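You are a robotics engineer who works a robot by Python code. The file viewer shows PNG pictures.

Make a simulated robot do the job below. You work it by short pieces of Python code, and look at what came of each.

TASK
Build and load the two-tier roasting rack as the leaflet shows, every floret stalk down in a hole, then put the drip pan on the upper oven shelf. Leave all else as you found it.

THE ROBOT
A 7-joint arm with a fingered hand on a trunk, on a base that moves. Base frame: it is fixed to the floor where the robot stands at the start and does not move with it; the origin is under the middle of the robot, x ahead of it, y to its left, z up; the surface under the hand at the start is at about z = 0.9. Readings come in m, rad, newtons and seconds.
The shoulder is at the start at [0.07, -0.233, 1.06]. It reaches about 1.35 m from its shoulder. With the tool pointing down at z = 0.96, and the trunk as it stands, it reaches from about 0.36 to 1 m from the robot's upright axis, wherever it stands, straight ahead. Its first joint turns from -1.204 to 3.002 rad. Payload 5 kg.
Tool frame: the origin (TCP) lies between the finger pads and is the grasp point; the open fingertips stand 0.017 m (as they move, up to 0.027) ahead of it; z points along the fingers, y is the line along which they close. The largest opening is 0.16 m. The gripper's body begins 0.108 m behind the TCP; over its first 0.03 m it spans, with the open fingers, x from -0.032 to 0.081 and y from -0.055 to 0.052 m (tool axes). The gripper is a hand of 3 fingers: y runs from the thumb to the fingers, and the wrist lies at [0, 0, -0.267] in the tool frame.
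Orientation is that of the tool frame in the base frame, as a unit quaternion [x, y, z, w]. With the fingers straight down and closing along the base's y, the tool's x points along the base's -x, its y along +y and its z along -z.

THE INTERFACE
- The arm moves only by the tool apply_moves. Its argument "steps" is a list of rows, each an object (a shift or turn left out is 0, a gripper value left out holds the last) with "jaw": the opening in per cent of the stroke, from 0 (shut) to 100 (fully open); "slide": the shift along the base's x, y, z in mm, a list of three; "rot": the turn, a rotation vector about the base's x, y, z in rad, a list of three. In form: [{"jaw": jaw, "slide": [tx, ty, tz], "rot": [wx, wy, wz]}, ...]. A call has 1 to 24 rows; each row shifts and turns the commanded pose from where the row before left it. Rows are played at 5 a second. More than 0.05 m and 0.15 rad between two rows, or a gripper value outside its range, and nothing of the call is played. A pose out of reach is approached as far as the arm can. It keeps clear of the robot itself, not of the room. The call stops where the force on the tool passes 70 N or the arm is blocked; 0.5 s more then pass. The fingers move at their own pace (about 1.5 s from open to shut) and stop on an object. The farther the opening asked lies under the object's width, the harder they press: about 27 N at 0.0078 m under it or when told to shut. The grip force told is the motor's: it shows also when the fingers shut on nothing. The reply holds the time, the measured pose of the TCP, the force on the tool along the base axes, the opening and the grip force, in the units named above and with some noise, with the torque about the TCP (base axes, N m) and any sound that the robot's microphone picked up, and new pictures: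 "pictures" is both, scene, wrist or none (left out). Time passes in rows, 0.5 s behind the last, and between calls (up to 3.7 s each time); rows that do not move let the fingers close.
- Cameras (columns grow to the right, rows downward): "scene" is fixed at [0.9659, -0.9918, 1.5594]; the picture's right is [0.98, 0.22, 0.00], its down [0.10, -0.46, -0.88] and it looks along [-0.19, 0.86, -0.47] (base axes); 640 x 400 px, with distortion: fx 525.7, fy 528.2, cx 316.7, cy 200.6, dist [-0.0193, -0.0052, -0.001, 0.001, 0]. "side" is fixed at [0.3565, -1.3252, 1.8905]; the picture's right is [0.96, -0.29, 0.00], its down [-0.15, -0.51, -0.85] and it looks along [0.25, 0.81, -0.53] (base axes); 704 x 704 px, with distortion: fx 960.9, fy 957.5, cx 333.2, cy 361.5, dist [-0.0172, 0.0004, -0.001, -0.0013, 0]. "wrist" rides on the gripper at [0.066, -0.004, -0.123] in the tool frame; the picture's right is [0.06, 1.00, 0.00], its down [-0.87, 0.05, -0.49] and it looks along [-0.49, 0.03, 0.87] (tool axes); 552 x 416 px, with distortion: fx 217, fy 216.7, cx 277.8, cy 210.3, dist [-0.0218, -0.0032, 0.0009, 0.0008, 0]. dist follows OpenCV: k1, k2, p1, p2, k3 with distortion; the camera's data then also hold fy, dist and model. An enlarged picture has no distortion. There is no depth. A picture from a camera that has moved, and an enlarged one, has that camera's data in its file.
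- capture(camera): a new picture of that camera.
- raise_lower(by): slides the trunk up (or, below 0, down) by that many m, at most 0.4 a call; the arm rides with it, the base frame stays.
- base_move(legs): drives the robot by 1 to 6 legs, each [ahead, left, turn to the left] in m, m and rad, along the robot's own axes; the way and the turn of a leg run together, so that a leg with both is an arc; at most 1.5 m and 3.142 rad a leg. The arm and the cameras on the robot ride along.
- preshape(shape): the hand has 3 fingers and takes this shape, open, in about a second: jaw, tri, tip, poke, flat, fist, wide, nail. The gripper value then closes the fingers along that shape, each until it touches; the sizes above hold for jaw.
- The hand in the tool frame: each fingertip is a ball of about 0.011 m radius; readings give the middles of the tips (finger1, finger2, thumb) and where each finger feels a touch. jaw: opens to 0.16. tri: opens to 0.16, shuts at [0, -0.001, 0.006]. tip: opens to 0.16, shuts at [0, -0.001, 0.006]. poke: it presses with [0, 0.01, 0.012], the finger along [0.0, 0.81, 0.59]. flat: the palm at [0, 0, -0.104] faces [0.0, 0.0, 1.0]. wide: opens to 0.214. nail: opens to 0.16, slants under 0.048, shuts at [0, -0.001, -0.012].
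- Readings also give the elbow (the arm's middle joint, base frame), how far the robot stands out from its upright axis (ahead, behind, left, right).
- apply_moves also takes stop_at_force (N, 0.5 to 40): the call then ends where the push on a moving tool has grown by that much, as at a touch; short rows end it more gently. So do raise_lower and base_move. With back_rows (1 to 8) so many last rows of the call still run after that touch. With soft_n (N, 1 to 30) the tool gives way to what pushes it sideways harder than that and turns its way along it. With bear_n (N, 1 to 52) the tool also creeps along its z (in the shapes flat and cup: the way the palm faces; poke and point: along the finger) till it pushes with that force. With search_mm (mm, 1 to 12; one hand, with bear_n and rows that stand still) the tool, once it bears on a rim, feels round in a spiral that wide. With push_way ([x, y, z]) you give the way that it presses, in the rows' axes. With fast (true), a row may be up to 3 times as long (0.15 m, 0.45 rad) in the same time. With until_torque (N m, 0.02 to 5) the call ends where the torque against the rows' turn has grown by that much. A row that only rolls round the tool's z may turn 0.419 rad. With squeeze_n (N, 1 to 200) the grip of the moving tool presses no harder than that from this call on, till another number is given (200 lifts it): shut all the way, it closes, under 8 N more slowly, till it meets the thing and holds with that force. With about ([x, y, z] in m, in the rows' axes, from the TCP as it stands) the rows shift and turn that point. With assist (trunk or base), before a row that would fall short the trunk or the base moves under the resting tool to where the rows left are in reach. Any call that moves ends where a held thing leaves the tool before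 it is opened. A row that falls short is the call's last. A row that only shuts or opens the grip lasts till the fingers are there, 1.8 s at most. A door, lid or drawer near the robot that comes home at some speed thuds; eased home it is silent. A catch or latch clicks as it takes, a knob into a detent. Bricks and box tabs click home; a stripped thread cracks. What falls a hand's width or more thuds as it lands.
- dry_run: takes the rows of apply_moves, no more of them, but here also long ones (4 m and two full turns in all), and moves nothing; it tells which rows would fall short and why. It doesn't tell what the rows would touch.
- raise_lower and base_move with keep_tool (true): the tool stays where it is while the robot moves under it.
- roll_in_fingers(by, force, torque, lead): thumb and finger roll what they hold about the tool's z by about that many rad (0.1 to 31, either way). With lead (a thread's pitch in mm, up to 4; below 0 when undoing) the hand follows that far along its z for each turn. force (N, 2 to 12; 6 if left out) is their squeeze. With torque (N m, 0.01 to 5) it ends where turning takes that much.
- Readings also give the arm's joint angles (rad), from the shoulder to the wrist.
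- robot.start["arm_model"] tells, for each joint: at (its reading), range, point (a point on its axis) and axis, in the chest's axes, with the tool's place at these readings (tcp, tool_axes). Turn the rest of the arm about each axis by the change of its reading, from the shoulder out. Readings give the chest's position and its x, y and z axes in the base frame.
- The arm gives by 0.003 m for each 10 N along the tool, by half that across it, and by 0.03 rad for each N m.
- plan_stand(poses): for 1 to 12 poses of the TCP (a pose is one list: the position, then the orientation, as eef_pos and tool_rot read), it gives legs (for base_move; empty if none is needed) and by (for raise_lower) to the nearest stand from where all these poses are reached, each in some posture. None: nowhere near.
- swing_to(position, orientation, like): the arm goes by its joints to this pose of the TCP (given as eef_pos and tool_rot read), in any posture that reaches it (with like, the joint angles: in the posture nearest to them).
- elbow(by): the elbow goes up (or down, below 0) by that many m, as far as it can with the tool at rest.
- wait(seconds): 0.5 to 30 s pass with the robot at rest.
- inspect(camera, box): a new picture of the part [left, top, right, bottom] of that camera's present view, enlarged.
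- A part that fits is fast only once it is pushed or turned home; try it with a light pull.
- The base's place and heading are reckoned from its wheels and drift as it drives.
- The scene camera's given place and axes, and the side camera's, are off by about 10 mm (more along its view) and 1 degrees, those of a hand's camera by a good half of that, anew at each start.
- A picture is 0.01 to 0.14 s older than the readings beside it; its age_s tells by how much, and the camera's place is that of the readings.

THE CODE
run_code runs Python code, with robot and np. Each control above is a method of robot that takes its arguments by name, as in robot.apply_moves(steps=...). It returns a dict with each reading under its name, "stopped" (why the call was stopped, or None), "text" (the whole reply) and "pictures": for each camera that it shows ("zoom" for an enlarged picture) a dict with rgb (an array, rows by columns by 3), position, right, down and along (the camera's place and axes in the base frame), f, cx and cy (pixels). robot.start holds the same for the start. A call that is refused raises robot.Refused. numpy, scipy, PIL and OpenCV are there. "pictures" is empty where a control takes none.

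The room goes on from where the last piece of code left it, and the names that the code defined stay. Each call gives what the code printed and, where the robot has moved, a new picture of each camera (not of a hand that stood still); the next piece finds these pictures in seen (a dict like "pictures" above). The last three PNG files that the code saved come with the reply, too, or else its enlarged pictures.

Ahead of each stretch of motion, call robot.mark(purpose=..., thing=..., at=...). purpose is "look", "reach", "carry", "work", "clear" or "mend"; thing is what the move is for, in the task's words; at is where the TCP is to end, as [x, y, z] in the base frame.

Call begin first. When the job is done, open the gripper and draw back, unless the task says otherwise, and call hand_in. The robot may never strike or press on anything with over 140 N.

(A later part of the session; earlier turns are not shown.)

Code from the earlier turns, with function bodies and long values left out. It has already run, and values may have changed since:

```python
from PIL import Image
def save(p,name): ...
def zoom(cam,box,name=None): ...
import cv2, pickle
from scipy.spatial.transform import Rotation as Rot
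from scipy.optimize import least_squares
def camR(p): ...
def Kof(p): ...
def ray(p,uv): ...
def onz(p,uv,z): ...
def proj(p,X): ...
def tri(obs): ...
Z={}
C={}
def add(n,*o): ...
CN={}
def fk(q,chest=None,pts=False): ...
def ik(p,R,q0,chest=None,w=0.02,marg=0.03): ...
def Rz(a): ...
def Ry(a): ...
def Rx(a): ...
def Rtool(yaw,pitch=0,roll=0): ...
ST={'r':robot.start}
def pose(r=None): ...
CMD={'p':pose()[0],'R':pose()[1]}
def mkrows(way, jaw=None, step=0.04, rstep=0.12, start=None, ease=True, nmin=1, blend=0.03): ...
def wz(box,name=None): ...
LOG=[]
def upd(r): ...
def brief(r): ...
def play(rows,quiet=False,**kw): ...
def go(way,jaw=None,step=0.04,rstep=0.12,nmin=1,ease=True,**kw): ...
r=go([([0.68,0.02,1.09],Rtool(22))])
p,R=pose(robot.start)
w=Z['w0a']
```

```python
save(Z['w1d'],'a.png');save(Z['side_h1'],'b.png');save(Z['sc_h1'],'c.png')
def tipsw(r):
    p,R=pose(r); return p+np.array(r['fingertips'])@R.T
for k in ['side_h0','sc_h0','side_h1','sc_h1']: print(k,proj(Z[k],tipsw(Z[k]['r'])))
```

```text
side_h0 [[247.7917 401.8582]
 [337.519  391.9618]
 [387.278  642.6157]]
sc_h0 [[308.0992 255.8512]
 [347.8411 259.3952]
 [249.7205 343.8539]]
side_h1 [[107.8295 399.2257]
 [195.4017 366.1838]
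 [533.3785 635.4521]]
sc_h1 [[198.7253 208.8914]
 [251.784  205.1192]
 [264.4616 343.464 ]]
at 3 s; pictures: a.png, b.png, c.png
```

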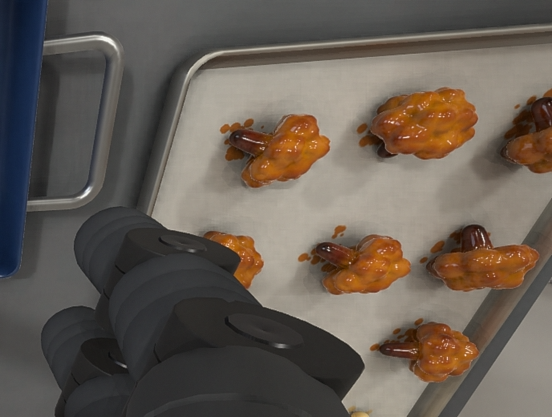

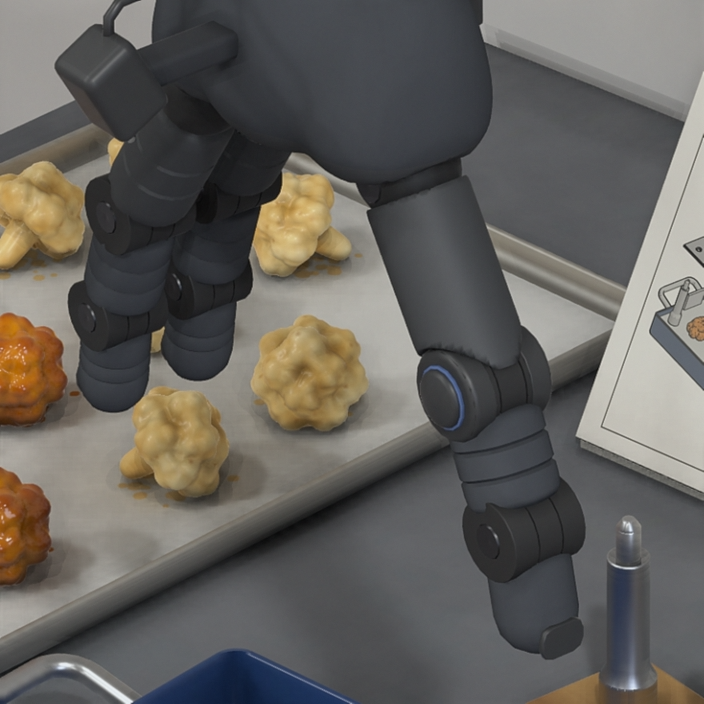

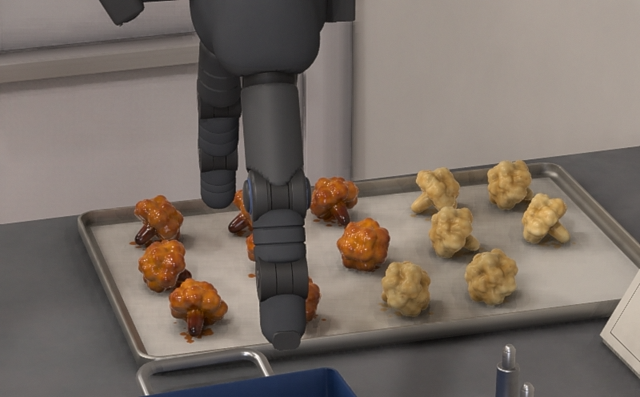

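```python
OBS={n:[(k,uv) for k,(p,uv) in zip(CN[n],C[n])] for n in C}
def ob(k,**kw):
    for n,uv in kw.items(): OBS.setdefault(n,[]); OBS[n]=[o for o in OBS[n] if o[0]!=k]+[(k,uv)]
ob('w1a',P_c4=(40,101),P_c1=(475,37),P_c2=(457,250),P_c3=(121,290))
ob('w1b',L_c1=(142,50),L_p1=(107,98),L_h1=(94,163),L_h2=(193,294),L_h4=(101,313),L_p2=(265,323),L_t1a=(169,185),L_t1b=(223,262))
ob('w1c',post4=(85,243),post3=(204,248),post2=(324,254),post1=(443,258))
ob('w0c',P_c1=(140,62),P_c2=(394,339))
ob('w1d',o3=(286,150),o2=(425,123),o5=(368,264),o4=(485,268),o7=(443,352))
TIP=[('side_h1',0,(113,377)),('side_h1',1,(198,347)),('side_h1',2,(537,612)),('side_h0',0,(248,378)),('side_h0',2,(388,620)),
     ('sc_h0',0,(325,238)),('sc_h0',1,(366,241)),('sc_h0',2,(268,326)),('sc_h1',0,(218,191)),('sc_h1',2,(283,325))]
def camof(k): return 'side' if k.startswith('side') else 'scene' if k.startswith('sc') else 'wrist'
COR={'side':np.zeros(6),'scene':np.zeros(6),'wrist':np.zeros(6)}
def fix(p,cam,cor=None):
    c=(cor or COR)[cam]; R=camR(p); q=dict(p)
    q['position']=np.array(p['position'])+R@c[:3]; R2=R@Rot.from_rotvec(c[3:]).as_matrix()
    q['right'],q['down'],q['along']=R2.T; return q
def ZZ(k): return fix(Z[k],camof(k))
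def pj(p,R,X):
    c=(X-p['position'])@R
    if 'dist' in p: return proj(p,X)[0]
    return np.array([p['f']*c[0]/c[2]+p['cx'],p['f']*c[1]/c[2]+p['cy']])
SIG=lambda n: 3.0 if n[0] in 'oy' else 2.0 if n.startswith('P_') else 1.0
PTS={}
def ba(extra=None,verbose=True):
    names=[n for n in OBS if len(OBS[n])>=2]
    X0=np.array([tri([(ZZ(k),uv) for k,uv in OBS[n]])[0] for n in names])
    x0=np.r_[COR['side'],COR['scene'],COR['wrist'],X0.ravel()]
    keys=set(k for n in names for k,_ in OBS[n])|set(t[0] for t in TIP)
    def f(x,lab=None):
        cor={'side':x[:6],'scene':x[6:12],'wrist':x[12:18]};X=x[18:].reshape(-1,3)
        cam={k:fix(Z[k],camof(k),cor) for k in keys};RR={k:np.array([cam[k]['right'],cam[k]['down'],cam[k]['along']]).T for k in keys}
        res=[]
        for n,Xn in zip(names,X):
            for k,uv in OBS[n]:
                e=pj(cam[k],RR[k],Xn)-uv; d=np.linalg.norm(Xn-cam[k]['position'])
                s=np.hypot(SIG(n),0.0004*cam[k]['f']/d)
                res+=list(e/s)
                if lab is not None: lab.append((n,k,np.round(e,1),np.round(np.linalg.norm(e)/s,1)))
        for k,i,uv in TIP:
            Xn=tipsw(Z[k]['r'])[i]; e=pj(cam[k],RR[k],Xn)-uv; s=np.hypot(1.5,0.001*cam[k]['f']/np.linalg.norm(Xn-cam[k]['position'])); res+=list(e/s)
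            if lab is not None: lab.append(('tip%d'%i,k,np.round(e,1),np.round(np.linalg.norm(e)/s,1)))
        for c,(sp,sr) in {'side':(0.012,0.017),'scene':(0.012,0.017),'wrist':(0.005,0.01)}.items(): res+=list(cor[c][:3]/sp)+list(cor[c][3:]/sr)
        if extra: res+=extra(dict(zip(names,X)))
        return np.array(res)
    s=least_squares(f,x0,loss='soft_l1',x_scale=0.01)
    COR['side'],COR['scene'],COR['wrist']=s.x[:6],s.x[6:12],s.x[12:18]
    PTS.update(zip(names,s.x[18:].reshape(-1,3)))
    lab=[];f(s.x,lab)
    cov=np.linalg.inv(s.jac.T@s.jac)
    if verbose:
        for i,c in enumerate(['side','scene','wrist']): print(c,COR[c],np.sqrt(np.diag(cov))[6*i:6*i+6])
        print([l for l in lab if l[3]>2])
import time;t=time.time();ba();print(time.time()-t)
for n in PTS: print(n,PTS[n])
```

```text
side [ 0.     -0.0056  0.0016 -0.0075 -0.0007  0.0034] [0.0055 0.0071 0.0066 0.0046 0.0034 0.0046]
scene [-0.0066  0.0032  0.0024 -0.0057 -0.0032 -0.0059] [0.0037 0.0035 0.0053 0.003  0.0033 0.0058]
wrist [-0.0008  0.0049 -0.0024 -0.0022  0.0072  0.0087] [0.0019 0.0021 0.0013 0.0076 0.0034 0.0024]
[('U_t1a', 'sc_pl', array([-0.3,  2.3]), np.float64(2.1))]
23.361981868743896
U_c1 [ 0.8879 -0.102   0.9026]
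U_c2 [ 1.0129 -0.0242  0.9043]
U_c3 [ 1.1719 -0.2766  0.9041]
U_c4 [ 1.0474 -0.355   0.9041]
U_s1 [ 0.9117 -0.1114  0.9043]
U_s2 [ 1.0094 -0.0476  0.9033]
U_s3 [ 1.1481 -0.2674  0.904 ]
U_s4 [ 1.0501 -0.3306  0.9051]
U_h1 [ 0.9595 -0.1462  0.9049]
U_h2 [ 1.0194 -0.1082  0.9051]
U_h3 [ 0.9998 -0.2086  0.9044]
U_h4 [ 1.0602 -0.169   0.9034]
U_h5 [ 1.0397 -0.2715  0.9039]
U_h6 [ 1.0996 -0.2343  0.9051]
L_c1 [ 0.7364 -0.2648  0.9253]
L_c2 [ 0.8562 -0.1761  0.9257]
L_c3 [ 1.033  -0.417   0.9252]
L_h1 [ 0.8026 -0.2897  0.9258]
L_h2 [ 0.8605 -0.2469  0.9255]
L_h3 [ 0.8382 -0.3384  0.9259]
L_h4 [ 0.8957 -0.295   0.9256]
L_h5 [ 0.8736 -0.3858  0.9252]
L_h6 [ 0.9313 -0.3431  0.9251]
L_h7 [ 0.9093 -0.4337  0.9252]
L_h8 [ 0.9668 -0.3914  0.9254]
L_p1 [ 0.761  -0.2708  0.9368]
L_p2 [ 0.8542 -0.202   0.9364]
L_p3 [ 1.0072 -0.4111  0.9367]
L_t1a [ 0.783  -0.2346  0.9514]
L_t1b [ 0.8142 -0.2122  0.951 ]
U_t1a [ 0.9349 -0.0746  0.9259]
U_t1b [ 0.968  -0.0575  0.9298]
U_t2a [ 1.0914 -0.3207  0.9276]
U_t2b [ 1.1249 -0.3002  0.9271]
P_c1 [0.5504 0.0864 0.9348]
P_c2 [0.6838 0.1726 0.9349]
P_c3 [ 0.8491 -0.0873  0.9363]
P_c4 [ 0.7159 -0.1728  0.9345]
post1 [0.8024 0.1308 0.9856]
post2 [0.8207 0.0842 0.9863]
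post3 [0.8389 0.0378 0.9858]
post4 [ 0.8571 -0.0076  0.9853]
P_b4 [ 0.7169 -0.1692  0.9015]
o1 [0.4934 0.4009 0.9253]
o2 [0.5222 0.3236 0.9227]
o3 [0.5647 0.2659 0.9243]
o4 [0.5607 0.4353 0.9245]
o5 [0.5912 0.3707 0.9233]
o6 [0.6274 0.2897 0.9227]
o7 [0.6128 0.4716 0.925 ]
o8 [0.6542 0.3927 0.9226]
y3 [0.7001 0.3278 0.9218]
y2 [0.7135 0.4317 0.9231]
y6 [0.7555 0.3612 0.9219]
y5 [0.7775 0.4726 0.9225]
at 3 s; pictures: none, as the robot has not moved
```

```python
r=go([([0.7986,-0.2234,1.02],Rtool(36))],jaw=24)
print(r['fingertips'])
Z['w2full']=seen['wrist'] if False else robot.capture(camera='wrist')['pictures']['wrist']
Z['w2a']=wz([170,60,400,260],'a.png')
Z['w2b']=wz([0,40,240,300],'b.png')
Z['side_h2']=zoom('side',[340,330,500,490],'c.png');Z['side_h2']['r']=ST['r']
Z['sc_h2']=zoom('scene',[250,200,410,300]);Z['sc_h2']['r']=ST['r']
```

```text
t 5.0 p [ 0.7997 -0.2244  1.0206] err mm [ 1.1 -1.   0.6] rot [0.22 0.07 0.11] F [-0.6, 0.4, -0.4] M [-0.05, 0.02, -0.04] open 0.0451 grip 10.8 stop None
    joint angles: [2.459, 0.449, -2.363, 1.637, -1.208, 0.752, 0.375] | joints allow a turn about the tool's z of: [2.618, -3.491]
[[0.0151, 0.0306, 0.0062], [-0.0153, 0.0311, 0.0061], [0.0005, -0.0366, 0.0061]]
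at 5 s; pictures: scene, wrist, side, a.png, b.png, c.png
```

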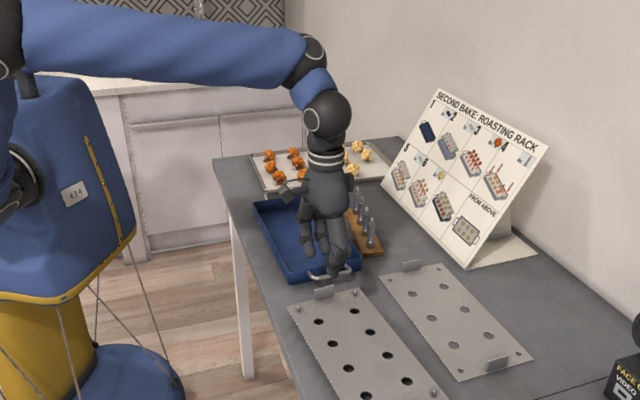

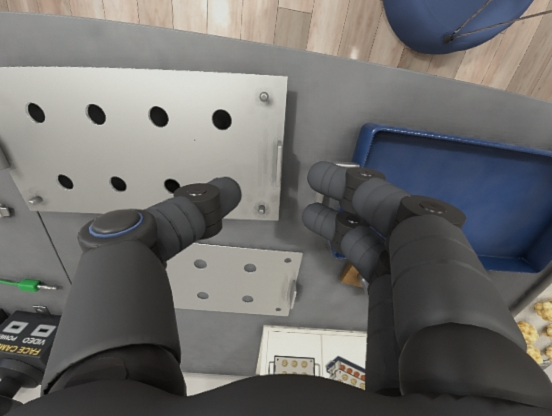

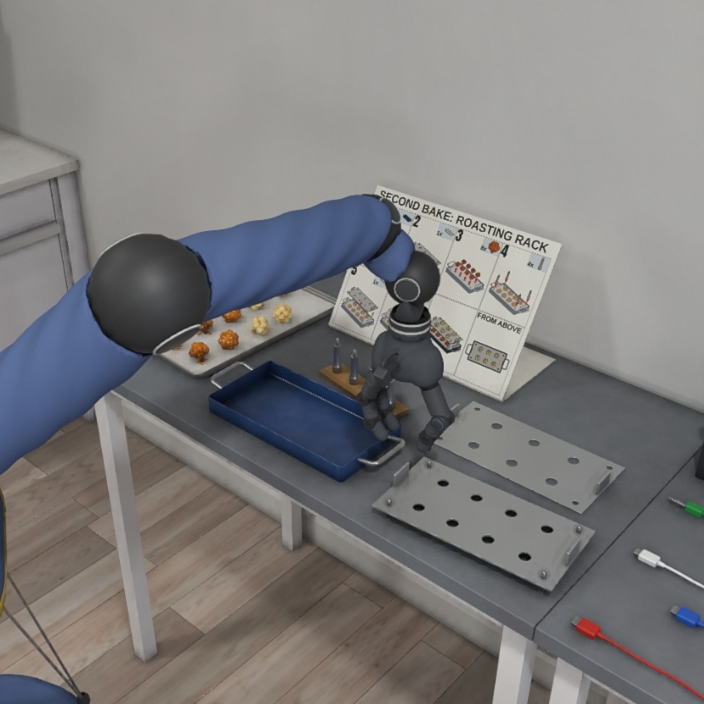

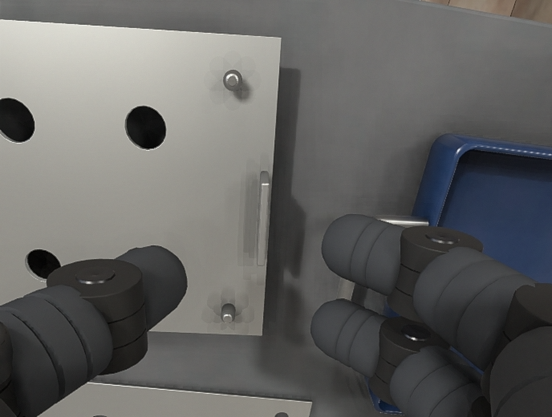

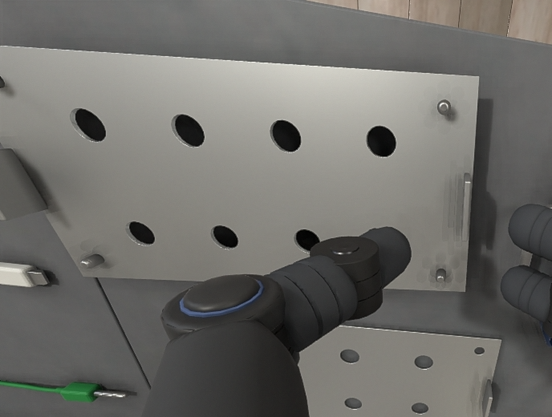

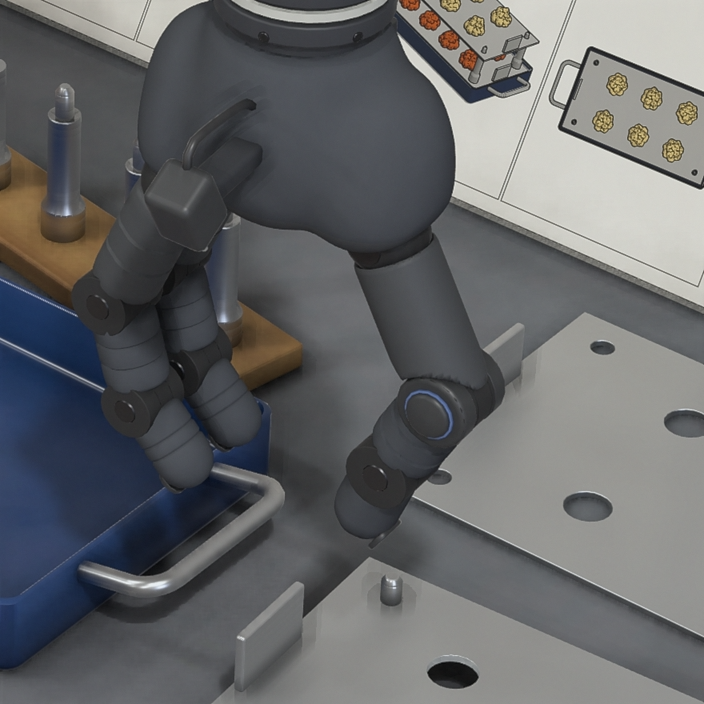

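```python
ob('w2a',L_c1=(281,37),L_p1=(232,78),L_h1=(145,127),L_c2=(262,334),L_p2=(228,317),U_c1=(311,402))
ob('w2b',L_h3=(286,136),L_h5=(188,130),L_h7=(88,124),L_h8=(140,233),L_h6=(225,236),L_p3=(86,263),U_s1=(479,351),U_h1=(423,362),U_h3=(349,356),U_h2=(420,407),U_h4=(353,403))
ob('side_h2',L_c2=(371,557),L_p2=(392,577),L_h2=(453,671),U_c2=(586,312),U_s2=(602,347),U_h1=(588,506),post2=(64,85))
OBS['U_t1a']=OBS['U_t1a'][:1]
def ba(verbose=True):
    names=[n for n in OBS if len(OBS[n])>=2]
    X0=np.array([tri([(ZZ(k),uv) for k,uv in OBS[n]])[0] for n in names])
    L=[(n,k,uv,i) for i,n in enumerate(names) for k,uv in OBS[n]]+[('tip%d'%i,k,uv,-1-j) for j,(k,i,uv) in enumerate(TIP)]
    TX=np.array([tipsw(Z[k]['r'])[i] for k,i,uv in TIP])[::-1]
    ci=np.array([['side','scene','wrist'].index(camof(l[1])) for l in L]);pi=np.array([l[3] for l in L])
    Rs=np.array([camR(Z[l[1]]) for l in L]);Os=np.array([Z[l[1]]['position'] for l in L]);fs=np.array([Z[l[1]]['f'] for l in L])
    nv=np.array([camR(Z[l[1]]).T@ray(Z[l[1]],l[2])[1] for l in L]);nv=nv[:,:2]/nv[:,2:]
    d=np.linalg.norm(np.r_[X0,TX][pi]-Os,axis=1)
    sg=np.array([np.hypot(1.5/f,0.001/dd) if l[3]<0 else np.hypot(SIG(l[0])/f,0.0003/dd) for l,f,dd in zip(L,fs,d)])
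    pr=np.array([.012]*3+[.017]*3+[.012]*3+[.017]*3+[.005]*3+[.01]*3)
    def f(x,raw=False):
        c=x[:18].reshape(3,6);X=np.r_[x[18:].reshape(-1,3),TX][pi]
        v=np.einsum('nji,nj->ni',Rs,X-Os)-c[ci,:3]
        v=np.einsum('nji,nj->ni',Rot.from_rotvec(c[:,3:]).as_matrix()[ci],v)
        e=v[:,:2]/v[:,2:]-nv
        if raw: return e
        return np.r_[(e/sg[:,None]).ravel(),x[:18]/pr]
    s=least_squares(f,np.r_[COR['side'],COR['scene'],COR['wrist'],X0.ravel()],loss='soft_l1',x_scale=0.01)
    COR['side'],COR['scene'],COR['wrist']=s.x[:6],s.x[6:12],s.x[12:18]
    PTS.update(zip(names,s.x[18:].reshape(-1,3)))
    cov=np.linalg.inv(s.jac.T@s.jac);e=f(s.x,True)
    if verbose:
        for i,c in enumerate(['side','scene','wrist']): print(c,COR[c],np.sqrt(np.diag(cov))[6*i:6*i+6])
        print('rms',np.sqrt(np.mean((e/sg[:,None])**2)),[(l[0],l[1],np.round(ee*ff,1).tolist()) for l,ee,ff,ss in zip(L,e,fs,sg) if np.linalg.norm(ee)/ss>2])
ba()
for n in PTS:
    if n[0] in 'LUPp': print(n,PTS[n])
Z['w2c']=wz([235,125,330,225],'a.png')
save(Z['sc_h2'],'b.png')
print(proj(ZZ('side_h2'),tipsw(ST['r'])),proj(ZZ('w2a'),tipsw(ST['r'])))
```

```text
side [-0.0013 -0.005   0.0027 -0.0068  0.0001  0.0011] [0.0047 0.0059 0.0039 0.0037 0.0029 0.0028]
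scene [-0.0071  0.0027  0.0036 -0.0058 -0.0026 -0.0085] [0.0034 0.0031 0.0036 0.0026 0.0029 0.0038]
wrist [-0.0007  0.0039 -0.0023 -0.0065  0.0069  0.0069] [0.0014 0.0013 0.0012 0.0047 0.0022 0.0017]
rms 0.35412027192272405 [('L_c1', 'side_pl', [0.1, -2.8])]
U_c1 [ 0.8883 -0.1031  0.9049]
U_c2 [ 1.0131 -0.0236  0.9055]
U_c3 [ 1.172  -0.2763  0.906 ]
U_c4 [ 1.0478 -0.3545  0.9055]
U_s1 [ 0.9123 -0.1111  0.9054]
U_s2 [ 1.0096 -0.0476  0.9048]
U_s3 [ 1.1482 -0.2671  0.9058]
U_s4 [ 1.0504 -0.3301  0.9066]
U_h1 [ 0.9598 -0.1458  0.906 ]
U_h2 [ 1.0198 -0.1071  0.9057]
U_h3 [ 1.0001 -0.2085  0.9058]
U_h4 [ 1.0601 -0.1696  0.9056]
U_h5 [ 1.04   -0.2711  0.9053]
U_h6 [ 1.0998 -0.234   0.9067]
L_c1 [ 0.7369 -0.264   0.9259]
L_c2 [ 0.8569 -0.1755  0.9264]
L_c3 [ 1.0334 -0.4165  0.9265]
L_h1 [ 0.8033 -0.2892  0.9263]
L_h2 [ 0.861  -0.2462  0.9264]
L_h3 [ 0.8389 -0.3372  0.9261]
L_h4 [ 0.8963 -0.2944  0.9264]
L_h5 [ 0.8742 -0.3856  0.9264]
L_h6 [ 0.9317 -0.3428  0.9263]
L_h7 [ 0.9096 -0.4337  0.9267]
L_h8 [ 0.9672 -0.3911  0.9268]
L_p1 [ 0.7616 -0.2703  0.9372]
L_p2 [ 0.8546 -0.2014  0.9372]
L_p3 [ 1.0078 -0.4097  0.937 ]
L_t1a [ 0.7834 -0.2341  0.9518]
L_t1b [ 0.8146 -0.2118  0.9515]
U_t1a [ 0.9349 -0.0746  0.9259]
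U_t1b [ 0.9682 -0.0573  0.931 ]
U_t2a [ 1.0916 -0.3203  0.9292]
U_t2b [ 1.125  -0.2998  0.9288]
P_c1 [0.551  0.0862 0.9349]
P_c2 [0.6841 0.1725 0.9353]
P_c3 [ 0.8495 -0.087   0.9371]
P_c4 [ 0.7164 -0.1725  0.9348]
post1 [0.8025 0.1309 0.9861]
post2 [0.8207 0.0843 0.9868]
post3 [0.839  0.038  0.9865]
post4 [ 0.8572 -0.0074  0.986 ]
P_b4 [ 0.7175 -0.1688  0.9018]
[[183.5235 458.3549]
 [231.1617 416.5676]
 [368.7442 508.7548]] [[359.0812 246.8895]
 [346.0868 328.2312]
 [150.1224 277.9657]]
at 5 s; pictures: a.png, b.png
```

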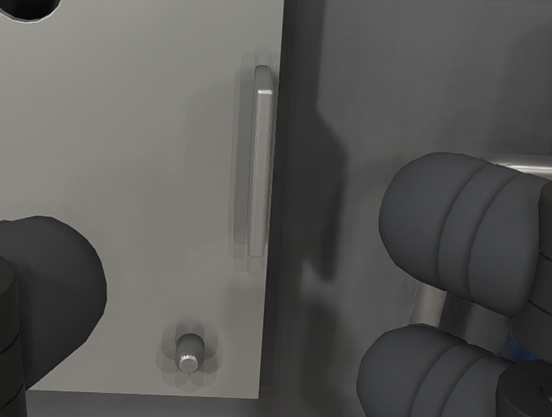

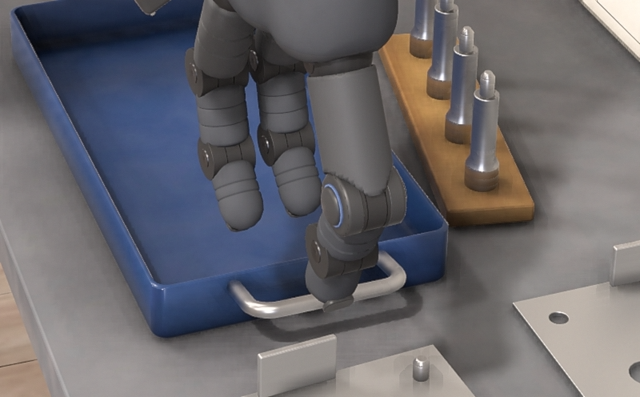

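```python
def frame2(c,ang,z): 
    return np.array([c[0],c[1],z]),Rz(ang)
def rect(F,a,b,z=0,n=20):
    c,R=F; P=[]
    cs=[(-a,-b),(a,-b),(a,b),(-a,b),(-a,-b)]
    for i in range(4):
        for t in np.linspace(0,1,n): P.append([cs[i][0]*(1-t)+cs[i+1][0]*t,cs[i][1]*(1-t)+cs[i+1][1]*t,z])
    return c+np.array(P)@R.T
def overlay(p,curves=(),pts=(),name='a.png',s=2,crop=None,col=(255,0,0)):
    im=cv2.resize(p['rgb'],None,fx=s,fy=s,interpolation=cv2.INTER_CUBIC).copy()
    for cv in curves:
        uv=(proj(p,cv)+0.5)*s-0.5
        cv2.polylines(im,[np.round(uv*16).astype(np.int32)],False,col,1,cv2.LINE_AA,4)
    for X in pts:
        uv=(proj(p,X)[0]+0.5)*s-0.5; cv2.drawMarker(im,tuple(np.round(uv).astype(int)),(0,255,0),cv2.MARKER_CROSS,9,1)
    if crop: im=im[crop[1]*s:crop[3]*s,crop[0]*s:crop[2]*s]
    if name: Image.fromarray(im).save(name)
    return im
def fitplate(names,uv):
    P=np.array([PTS[n] for n in names]);uv=np.array(uv,float)
    def f(x): return ((np.c_[uv,np.zeros(len(uv))]@Rz(x[2]).T)[:,:2]*x[3]+x[:2]-P[:,:2]).ravel()
    s=least_squares(f,[P[:,0].mean(),P[:,1].mean(),-55,1]); print(s.x,np.abs(s.fun).max(),P[:,2].mean()); return frame2(s.x[:2],s.x[2],P[:,2].mean())
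LH=[(u,v) for u in (-0.09,-0.03,0.03,0.09) for v in (-0.036,0.036)]
FL=fitplate(['L_h%d'%i for i in range(1,9)],LH)
for n in PTS:
    if n[0]=='L': print(n,(PTS[n]-FL[0])@FL[1])
UH=[(u,v) for u in (-0.074,0,0.074) for v in (-0.036,0.036)]
FU=fitplate(['U_h%d'%i for i in range(1,7)],UH)
for n in PTS:
    if n[0]=='U': print(n,(PTS[n]-FU[0])@FU[1])
FP=frame2((0.7003,-0.0002),-57.4,0.9355)
overlay(ZZ('w1a'),[rect(FP,0.156,0.081)],name='a.png')
overlay(ZZ('side_pan'),[rect(FP,0.156,0.081)],name='b.png',crop=(0,150,704,600))
overlay(ZZ('sc_pan'),[rect(FP,0.156,0.081)],name='c.png')
```

```text
[  0.8853  -0.34   -53.6401   0.9973] 0.00030769749286996273 0.9264160705403505
L_c1 [-0.1492 -0.0744 -0.0005]
L_c2 [-0.1493  0.0747  0.    ]
L_c3 [0.1494 0.0739 0.0001]
L_h1 [-0.0896 -0.0359 -0.0002]
L_h2 [-0.09    0.0361 -0.    ]
L_h3 [-0.0297 -0.0357 -0.0004]
L_h4 [-0.0303  0.0359  0.    ]
L_h5 [ 0.0301 -0.0359  0.    ]
L_h6 [ 0.0298  0.0357 -0.0001]
L_h7 [ 0.0899 -0.0359  0.0003]
L_h8 [0.0897 0.0357 0.0004]
L_p1 [-0.1295 -0.0583  0.0107]
L_p2 [-0.1298  0.0575  0.0107]
L_p3 [0.1287 0.0574 0.0106]
L_t1a [-0.1457 -0.0192  0.0254]
L_t1b [-0.1452  0.0191  0.0251]
[  1.03    -0.1894 -57.5481   1.0036] 0.0013750582311687076 0.9058669951925329
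U_c1 [-0.1488 -0.0732 -0.001 ]
U_c2 [-0.1489  0.0747 -0.0004]
U_c3 [0.1496 0.0732 0.0001]
U_c4 [ 0.1489 -0.0736 -0.0004]
U_s1 [-0.1292 -0.0573 -0.0004]
U_s2 [-0.1306  0.0589 -0.0011]
U_s3 [ 0.129   0.0581 -0.    ]
U_s4 [ 0.1298 -0.0583  0.0007]
U_h1 [-0.0744 -0.0358  0.0002]
U_h2 [-0.0748  0.0356 -0.0002]
U_h3 [ 0.0001 -0.0355 -0.    ]
U_h4 [-0.0005  0.0361 -0.0003]
U_h5 [ 0.0744 -0.0354 -0.0005]
U_h6 [0.0752 0.035  0.0008]
U_t1a [-0.1479 -0.0186  0.0201]
U_t1b [-0.1446  0.0188  0.0251]
U_t2a [ 0.1435 -0.0183  0.0233]
U_t2b [0.1442 0.0209 0.0229]
at 5 s; pictures: a.png, b.png, c.png
```

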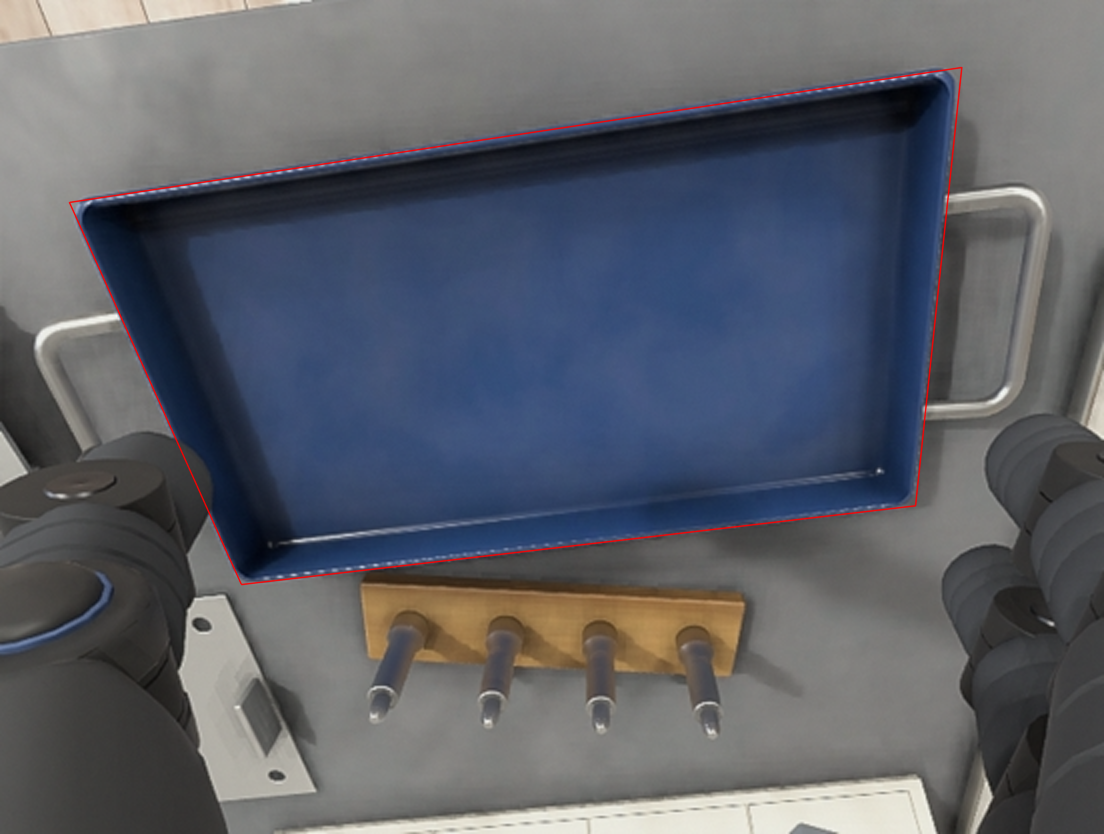

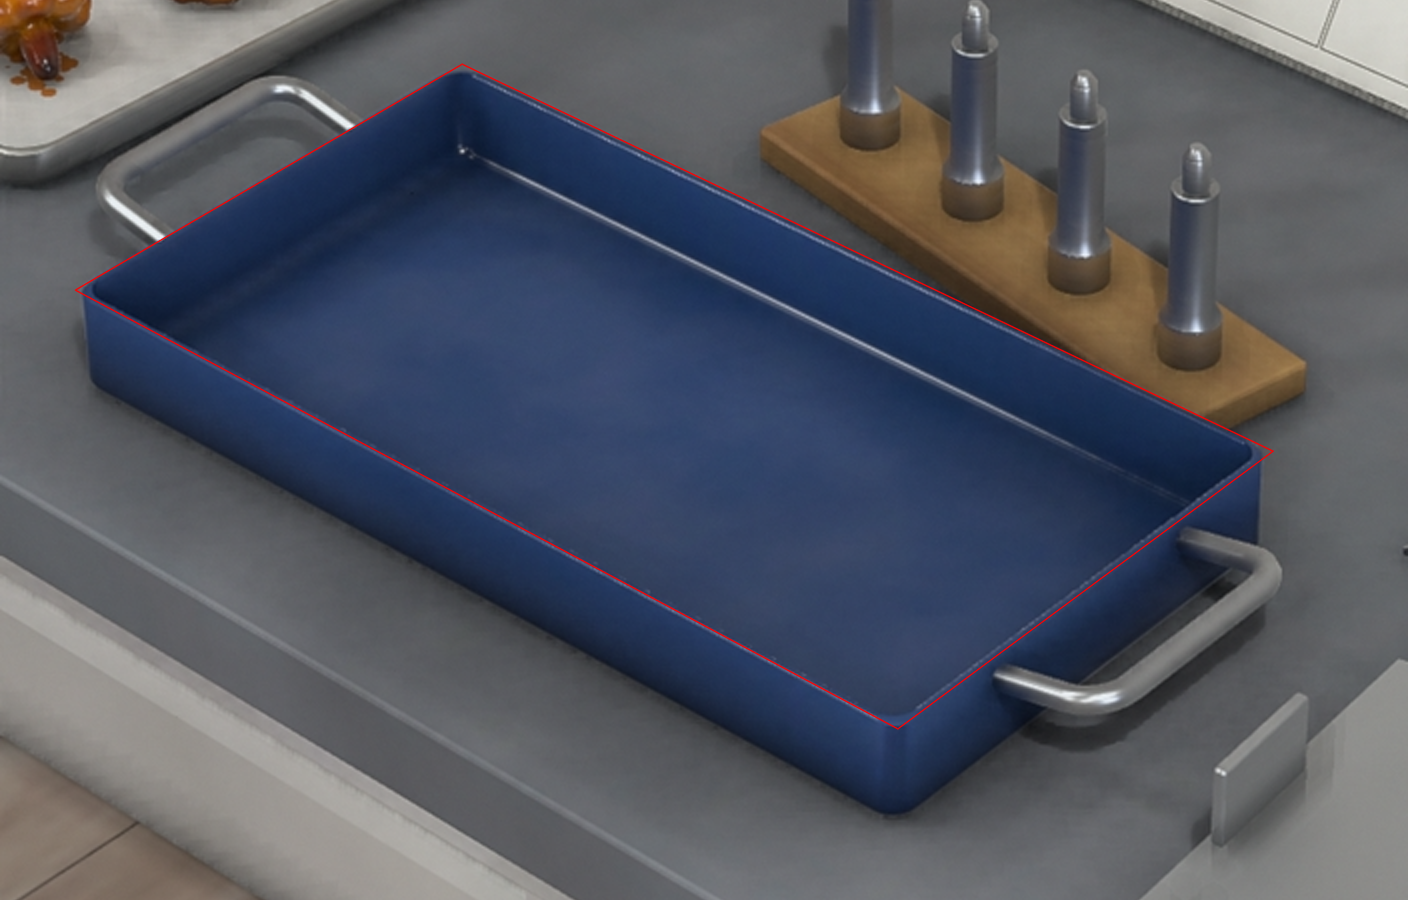

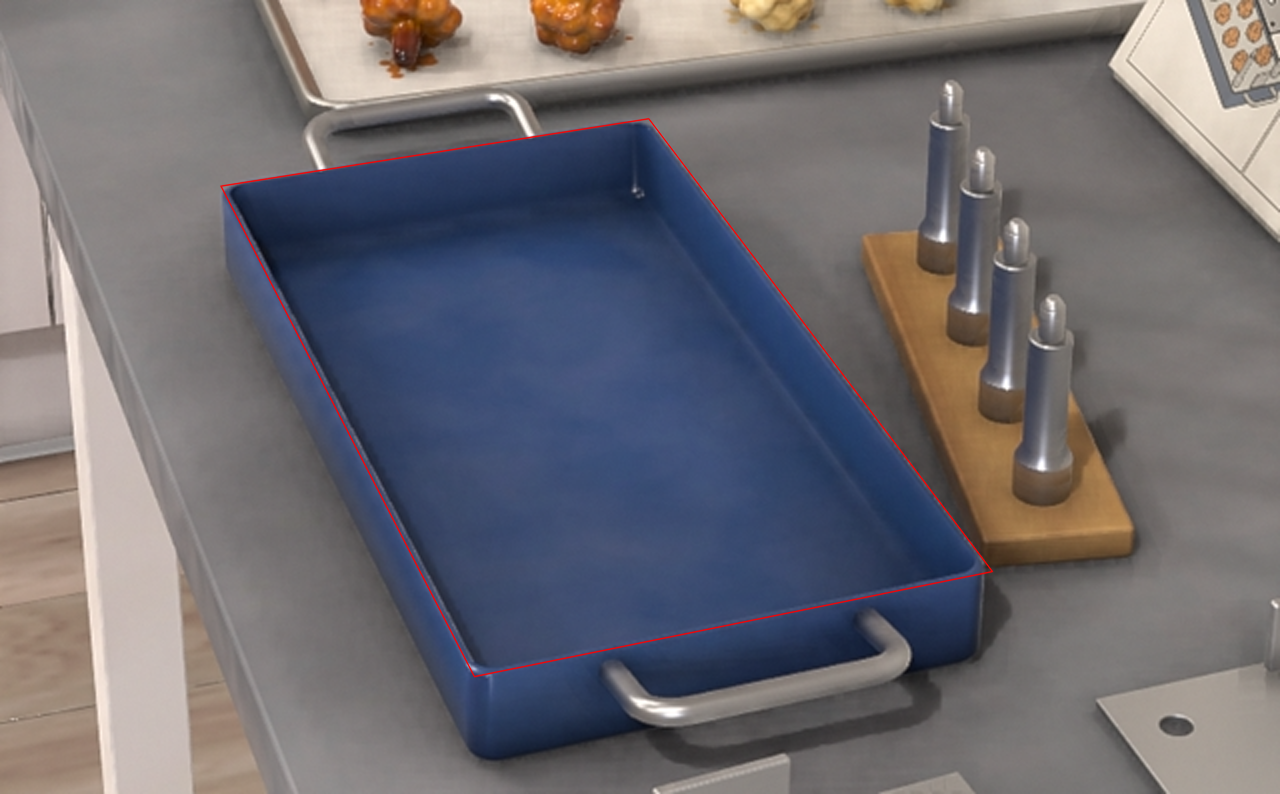

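```python
tab=FL[0]+FL[1]@np.array([-0.1455,0,0.015])
G=tab+[0,0,0.006]
robot.mark(purpose='reach',thing='tab of the lower rack plate',at=G.tolist())
r=go([(G,Rtool(36.36))],jaw=15,step=0.025)
print(r['fingertips'])
r=play([{'jaw':0},{'jaw':0}])
print(r['text'])
Z['t']=zoom('side',[345,400,465,520],'a.png')
zoom('wrist',[200,130,360,250],'b.png')
```

```text
t 6.6 p [ 0.7989 -0.2229  0.9469] err mm [-0.1 -0.1 -0.5] rot [0.07 0.14 0.11] F [-0.4, 0.1, -0.5] M [0.0, 0.01, 0.02] open 0.0229 grip 0.1 stop None
    joint angles: [2.356, 0.497, -2.306, 1.695, -1.194, 0.628, 0.424] | joints allow a turn about the tool's z of: [2.618, -3.491]
[[0.0146, 0.0219, 0.0061], [-0.0152, 0.0216, 0.0058], [-0.0001, -0.0242, 0.0051]]
t 8.8 p [ 0.7994 -0.2227  0.9471] err mm [ 0.4  0.1 -0.3] rot [0.18 0.18 0.22] F [0.0, 0.6, 0.2] M [0.06, 0.02, -0.01] open 0.0001 grip 26.7 stop None
    mean force: [0.12, -0.25, 0.09] | touch: [[0.0147, 0.0036, 0.0056], [-0.0151, 0.0028, 0.0055], [-0.0004, -0.0015, 0.0048]] | joint angles: [2.356, 0.497, -2.306, 1.693, -1.194, 0.63, 0.422] | joints allow a turn about the tool's z of: [2.618, -3.491]
time_s: 8.8
eef_pos: [0.7994, -0.2227, 0.9471]
tool_rot: [-0.314, 0.95, 0.002, -0.001]
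wrist_force: [0.0, 0.6, 0.2]
mean force: [0.12, -0.25, 0.09]
moment: [0.06, 0.02, -0.01]
opening: 0.0001
grip_force: 26.7
shape: jaw
fingertips: [[0.0147, 0.0106, 0.006], [-0.0153, 0.011, 0.0066], [0.0001, -0.01, 0.0056]]
touch: [[0.0147, 0.0036, 0.0056], [-0.0151, 0.0028, 0.0055], [-0.0004, -0.0015, 0.0048]]
joint angles: [2.356, 0.497, -2.306, 1.693, -1.194, 0.63, 0.422]
elbow: [0.4467, -0.4778, 1.4011]
joints allow a turn about the tool's z of: [2.618, -3.491]
trunk travel left (down, up): [-0.45, 0.49]
robot x, y, heading: [0.0044, 0.0016, -0.002]
stands out: [0.864, 0.28, 0.28, 0.581]
chest position: [0.0052, -0.0028, 1.0587]
chest axes: [[1.0, 0.0, -0.0047], [0.0, 1.0, 0.0035], [0.0047, -0.0035, 1.0]]
at 9 s; pictures: scene, wrist, side, a.png, b.png
```

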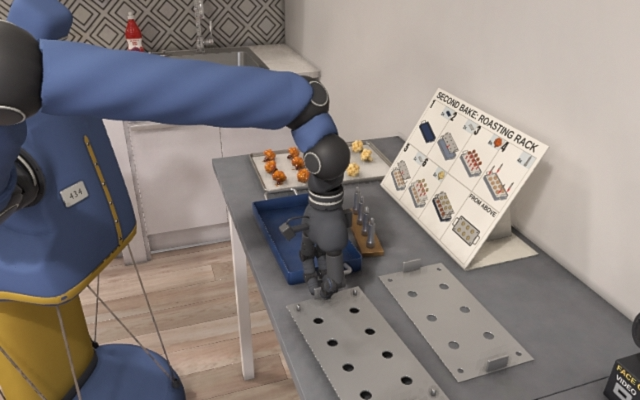

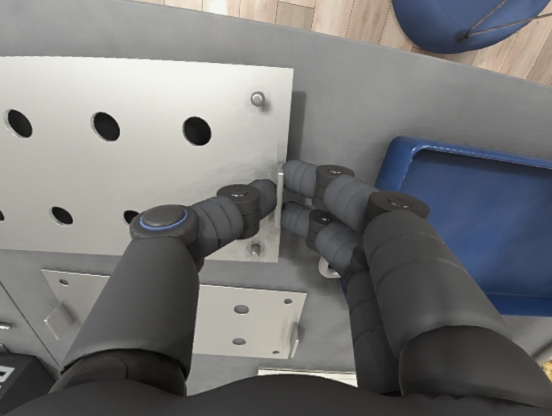

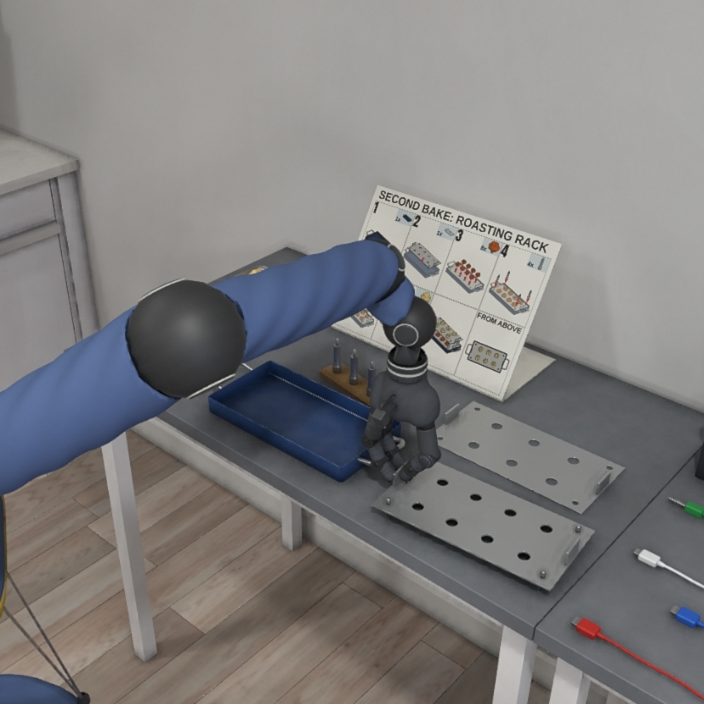

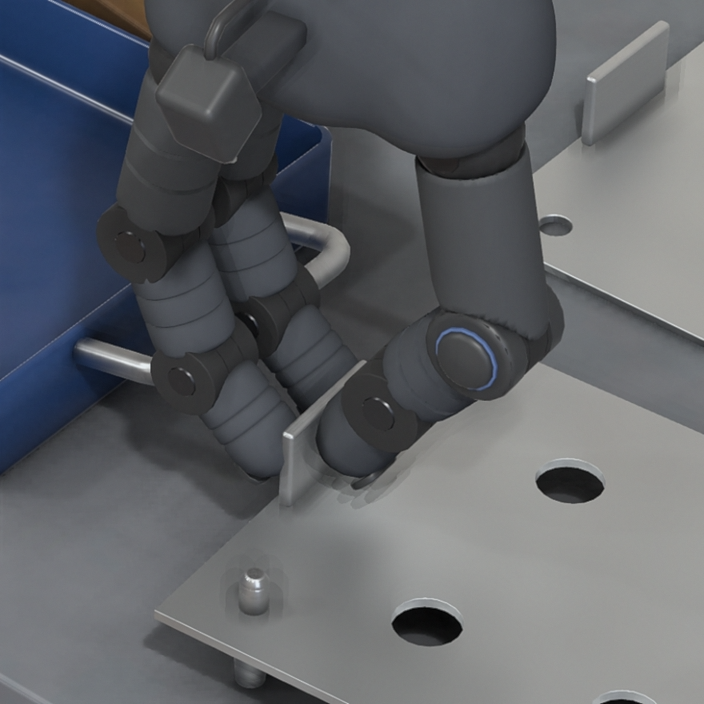

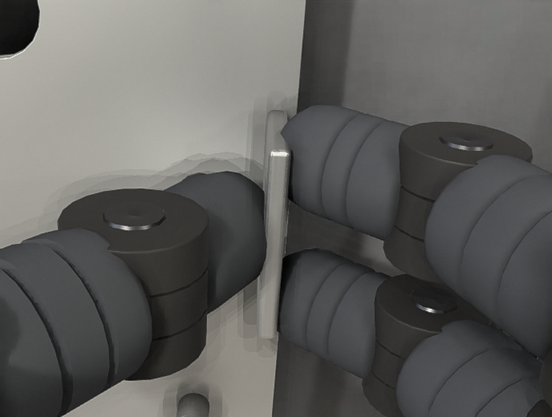

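```python
robot.mark(purpose='carry',thing='lower rack plate',at=[0.622,0.1224,0.957])
r=go([(G+[0,0,0.03],Rtool(36.36))],step=0.008)
r=play([{},{},{}])
Z['side_a']=zoom('side',[360,400,610,650],'a.png')
Z['wa']=wz([0,30,320,271],'b.png')
```

```text
t 10.8 p [ 0.7977 -0.2233  0.9779] err mm [-1.3 -0.5  0.5] rot [0.26 0.33 0.26] F [-0.7, -0.3, -1.1] M [0.1, 0.11, 0.0] open 0.0001 grip 26.8 stop None
    touch: [[0.0151, 0.0031, 0.0076], [-0.0146, 0.0039, 0.0071], [0.0004, -0.0015, 0.004]] | joint angles: [2.384, 0.49, -2.299, 1.67, -1.227, 0.667, 0.394] | joints allow a turn about the tool's z of: [2.618, -3.491]
t 11.5 p [ 0.7977 -0.2233  0.978 ] err mm [-1.3 -0.5  0.6] rot [0.26 0.33 0.26] F [-0.2, 0.7, -2.4] M [0.08, 0.08, -0.02] open 0.0001 grip 27.0 stop None
    mean force: [-0.18, 0.33, -2.05] | touch: [[0.016, 0.0033, 0.0067], [-0.015, 0.003, 0.0069], [-0.0004, -0.0019, 0.0041]] | joint angles: [2.384, 0.49, -2.299, 1.67, -1.227, 0.667, 0.394] | joints allow a turn about the tool's z of: [2.618, -3.491]
at 12 s; pictures: scene, wrist, side, a.png, b.png
```

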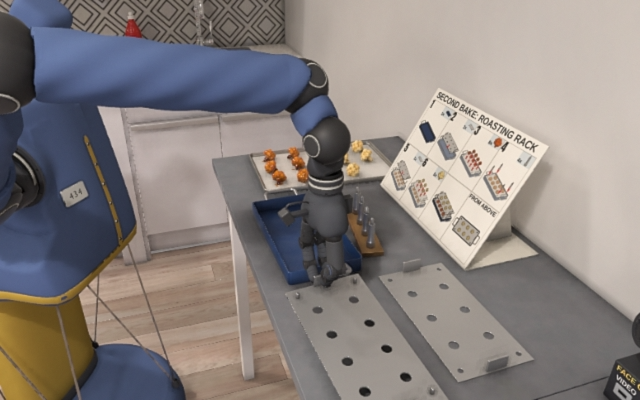

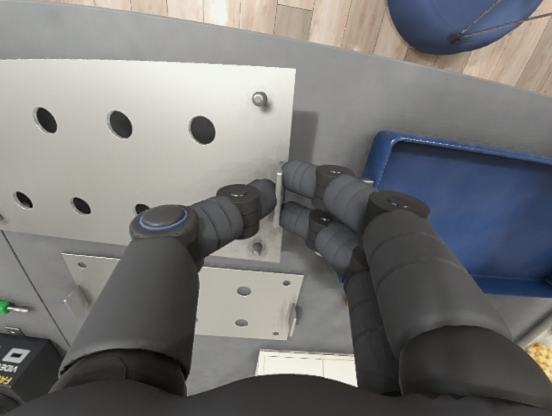

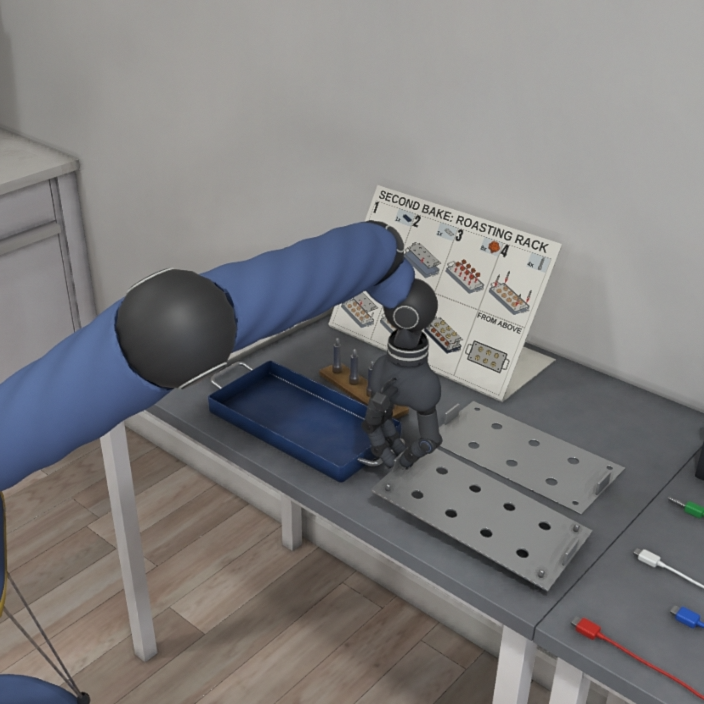

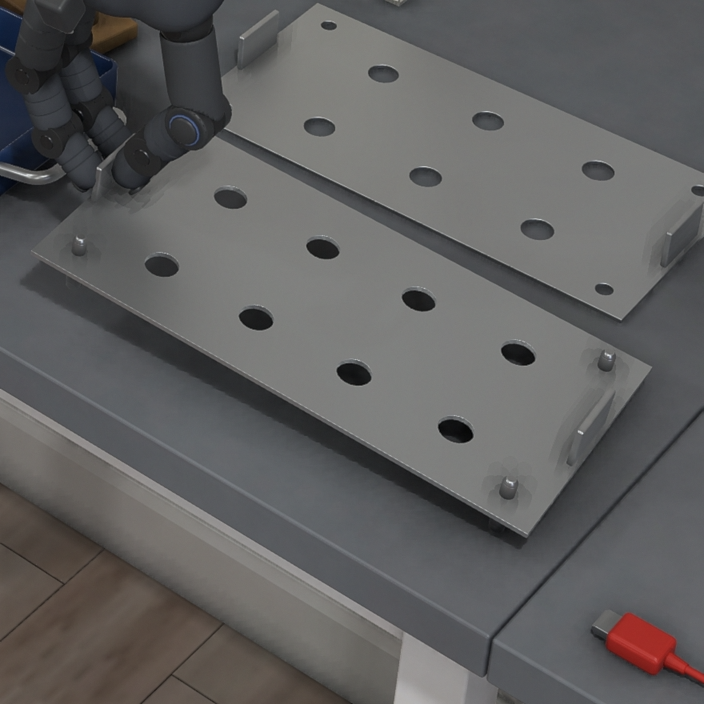

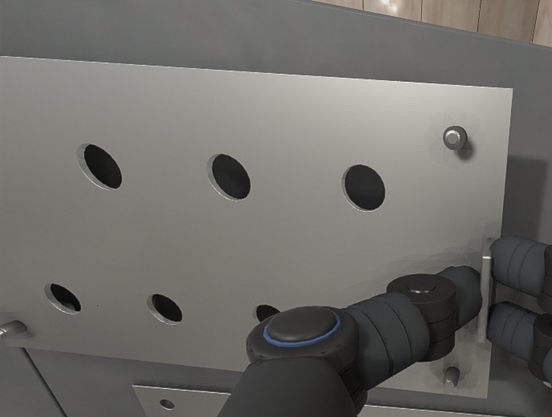

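```python
def about(pt_tool,pw,R): return (np.array(pw)-R@np.array(pt_tool),R)
gp=tab+[0,0,0.03]
r=go([about([0,0,0.006],gp,Rtool(36.36,0,9))],rstep=0.04,quiet=True)
r=upd(robot.wait(seconds=1.5)); brief(r); print(r['fingertips'])
Z['side_a']=zoom('side',[360,400,610,650],'a.png')
Z['wa']=wz([200,130,360,250],'b.png')
```

```text
t 14.3 p [ 0.7981 -0.2231  0.978 ] err mm [-0.4 -1.   0.7] rot [0.32 0.3  0.22] F [0.2, 0.1, -2.5] M [0.18, 0.09, 0.01] open 0.0001 grip 26.5 stop None
    mean force: [0.22, 0.12, -2.59] | touch: [[0.0155, 0.0028, 0.0075], [-0.0152, 0.0028, 0.008], [-0.0003, -0.0017, 0.0035]] | joint angles: [2.41, 0.45, -2.304, 1.737, -1.246, 0.539, 0.459]
[[0.0147, 0.0101, 0.006], [-0.0151, 0.0099, 0.0055], [0.0004, -0.0104, 0.0054]]
at 14 s; pictures: scene, wrist, side, a.png, b.png
```

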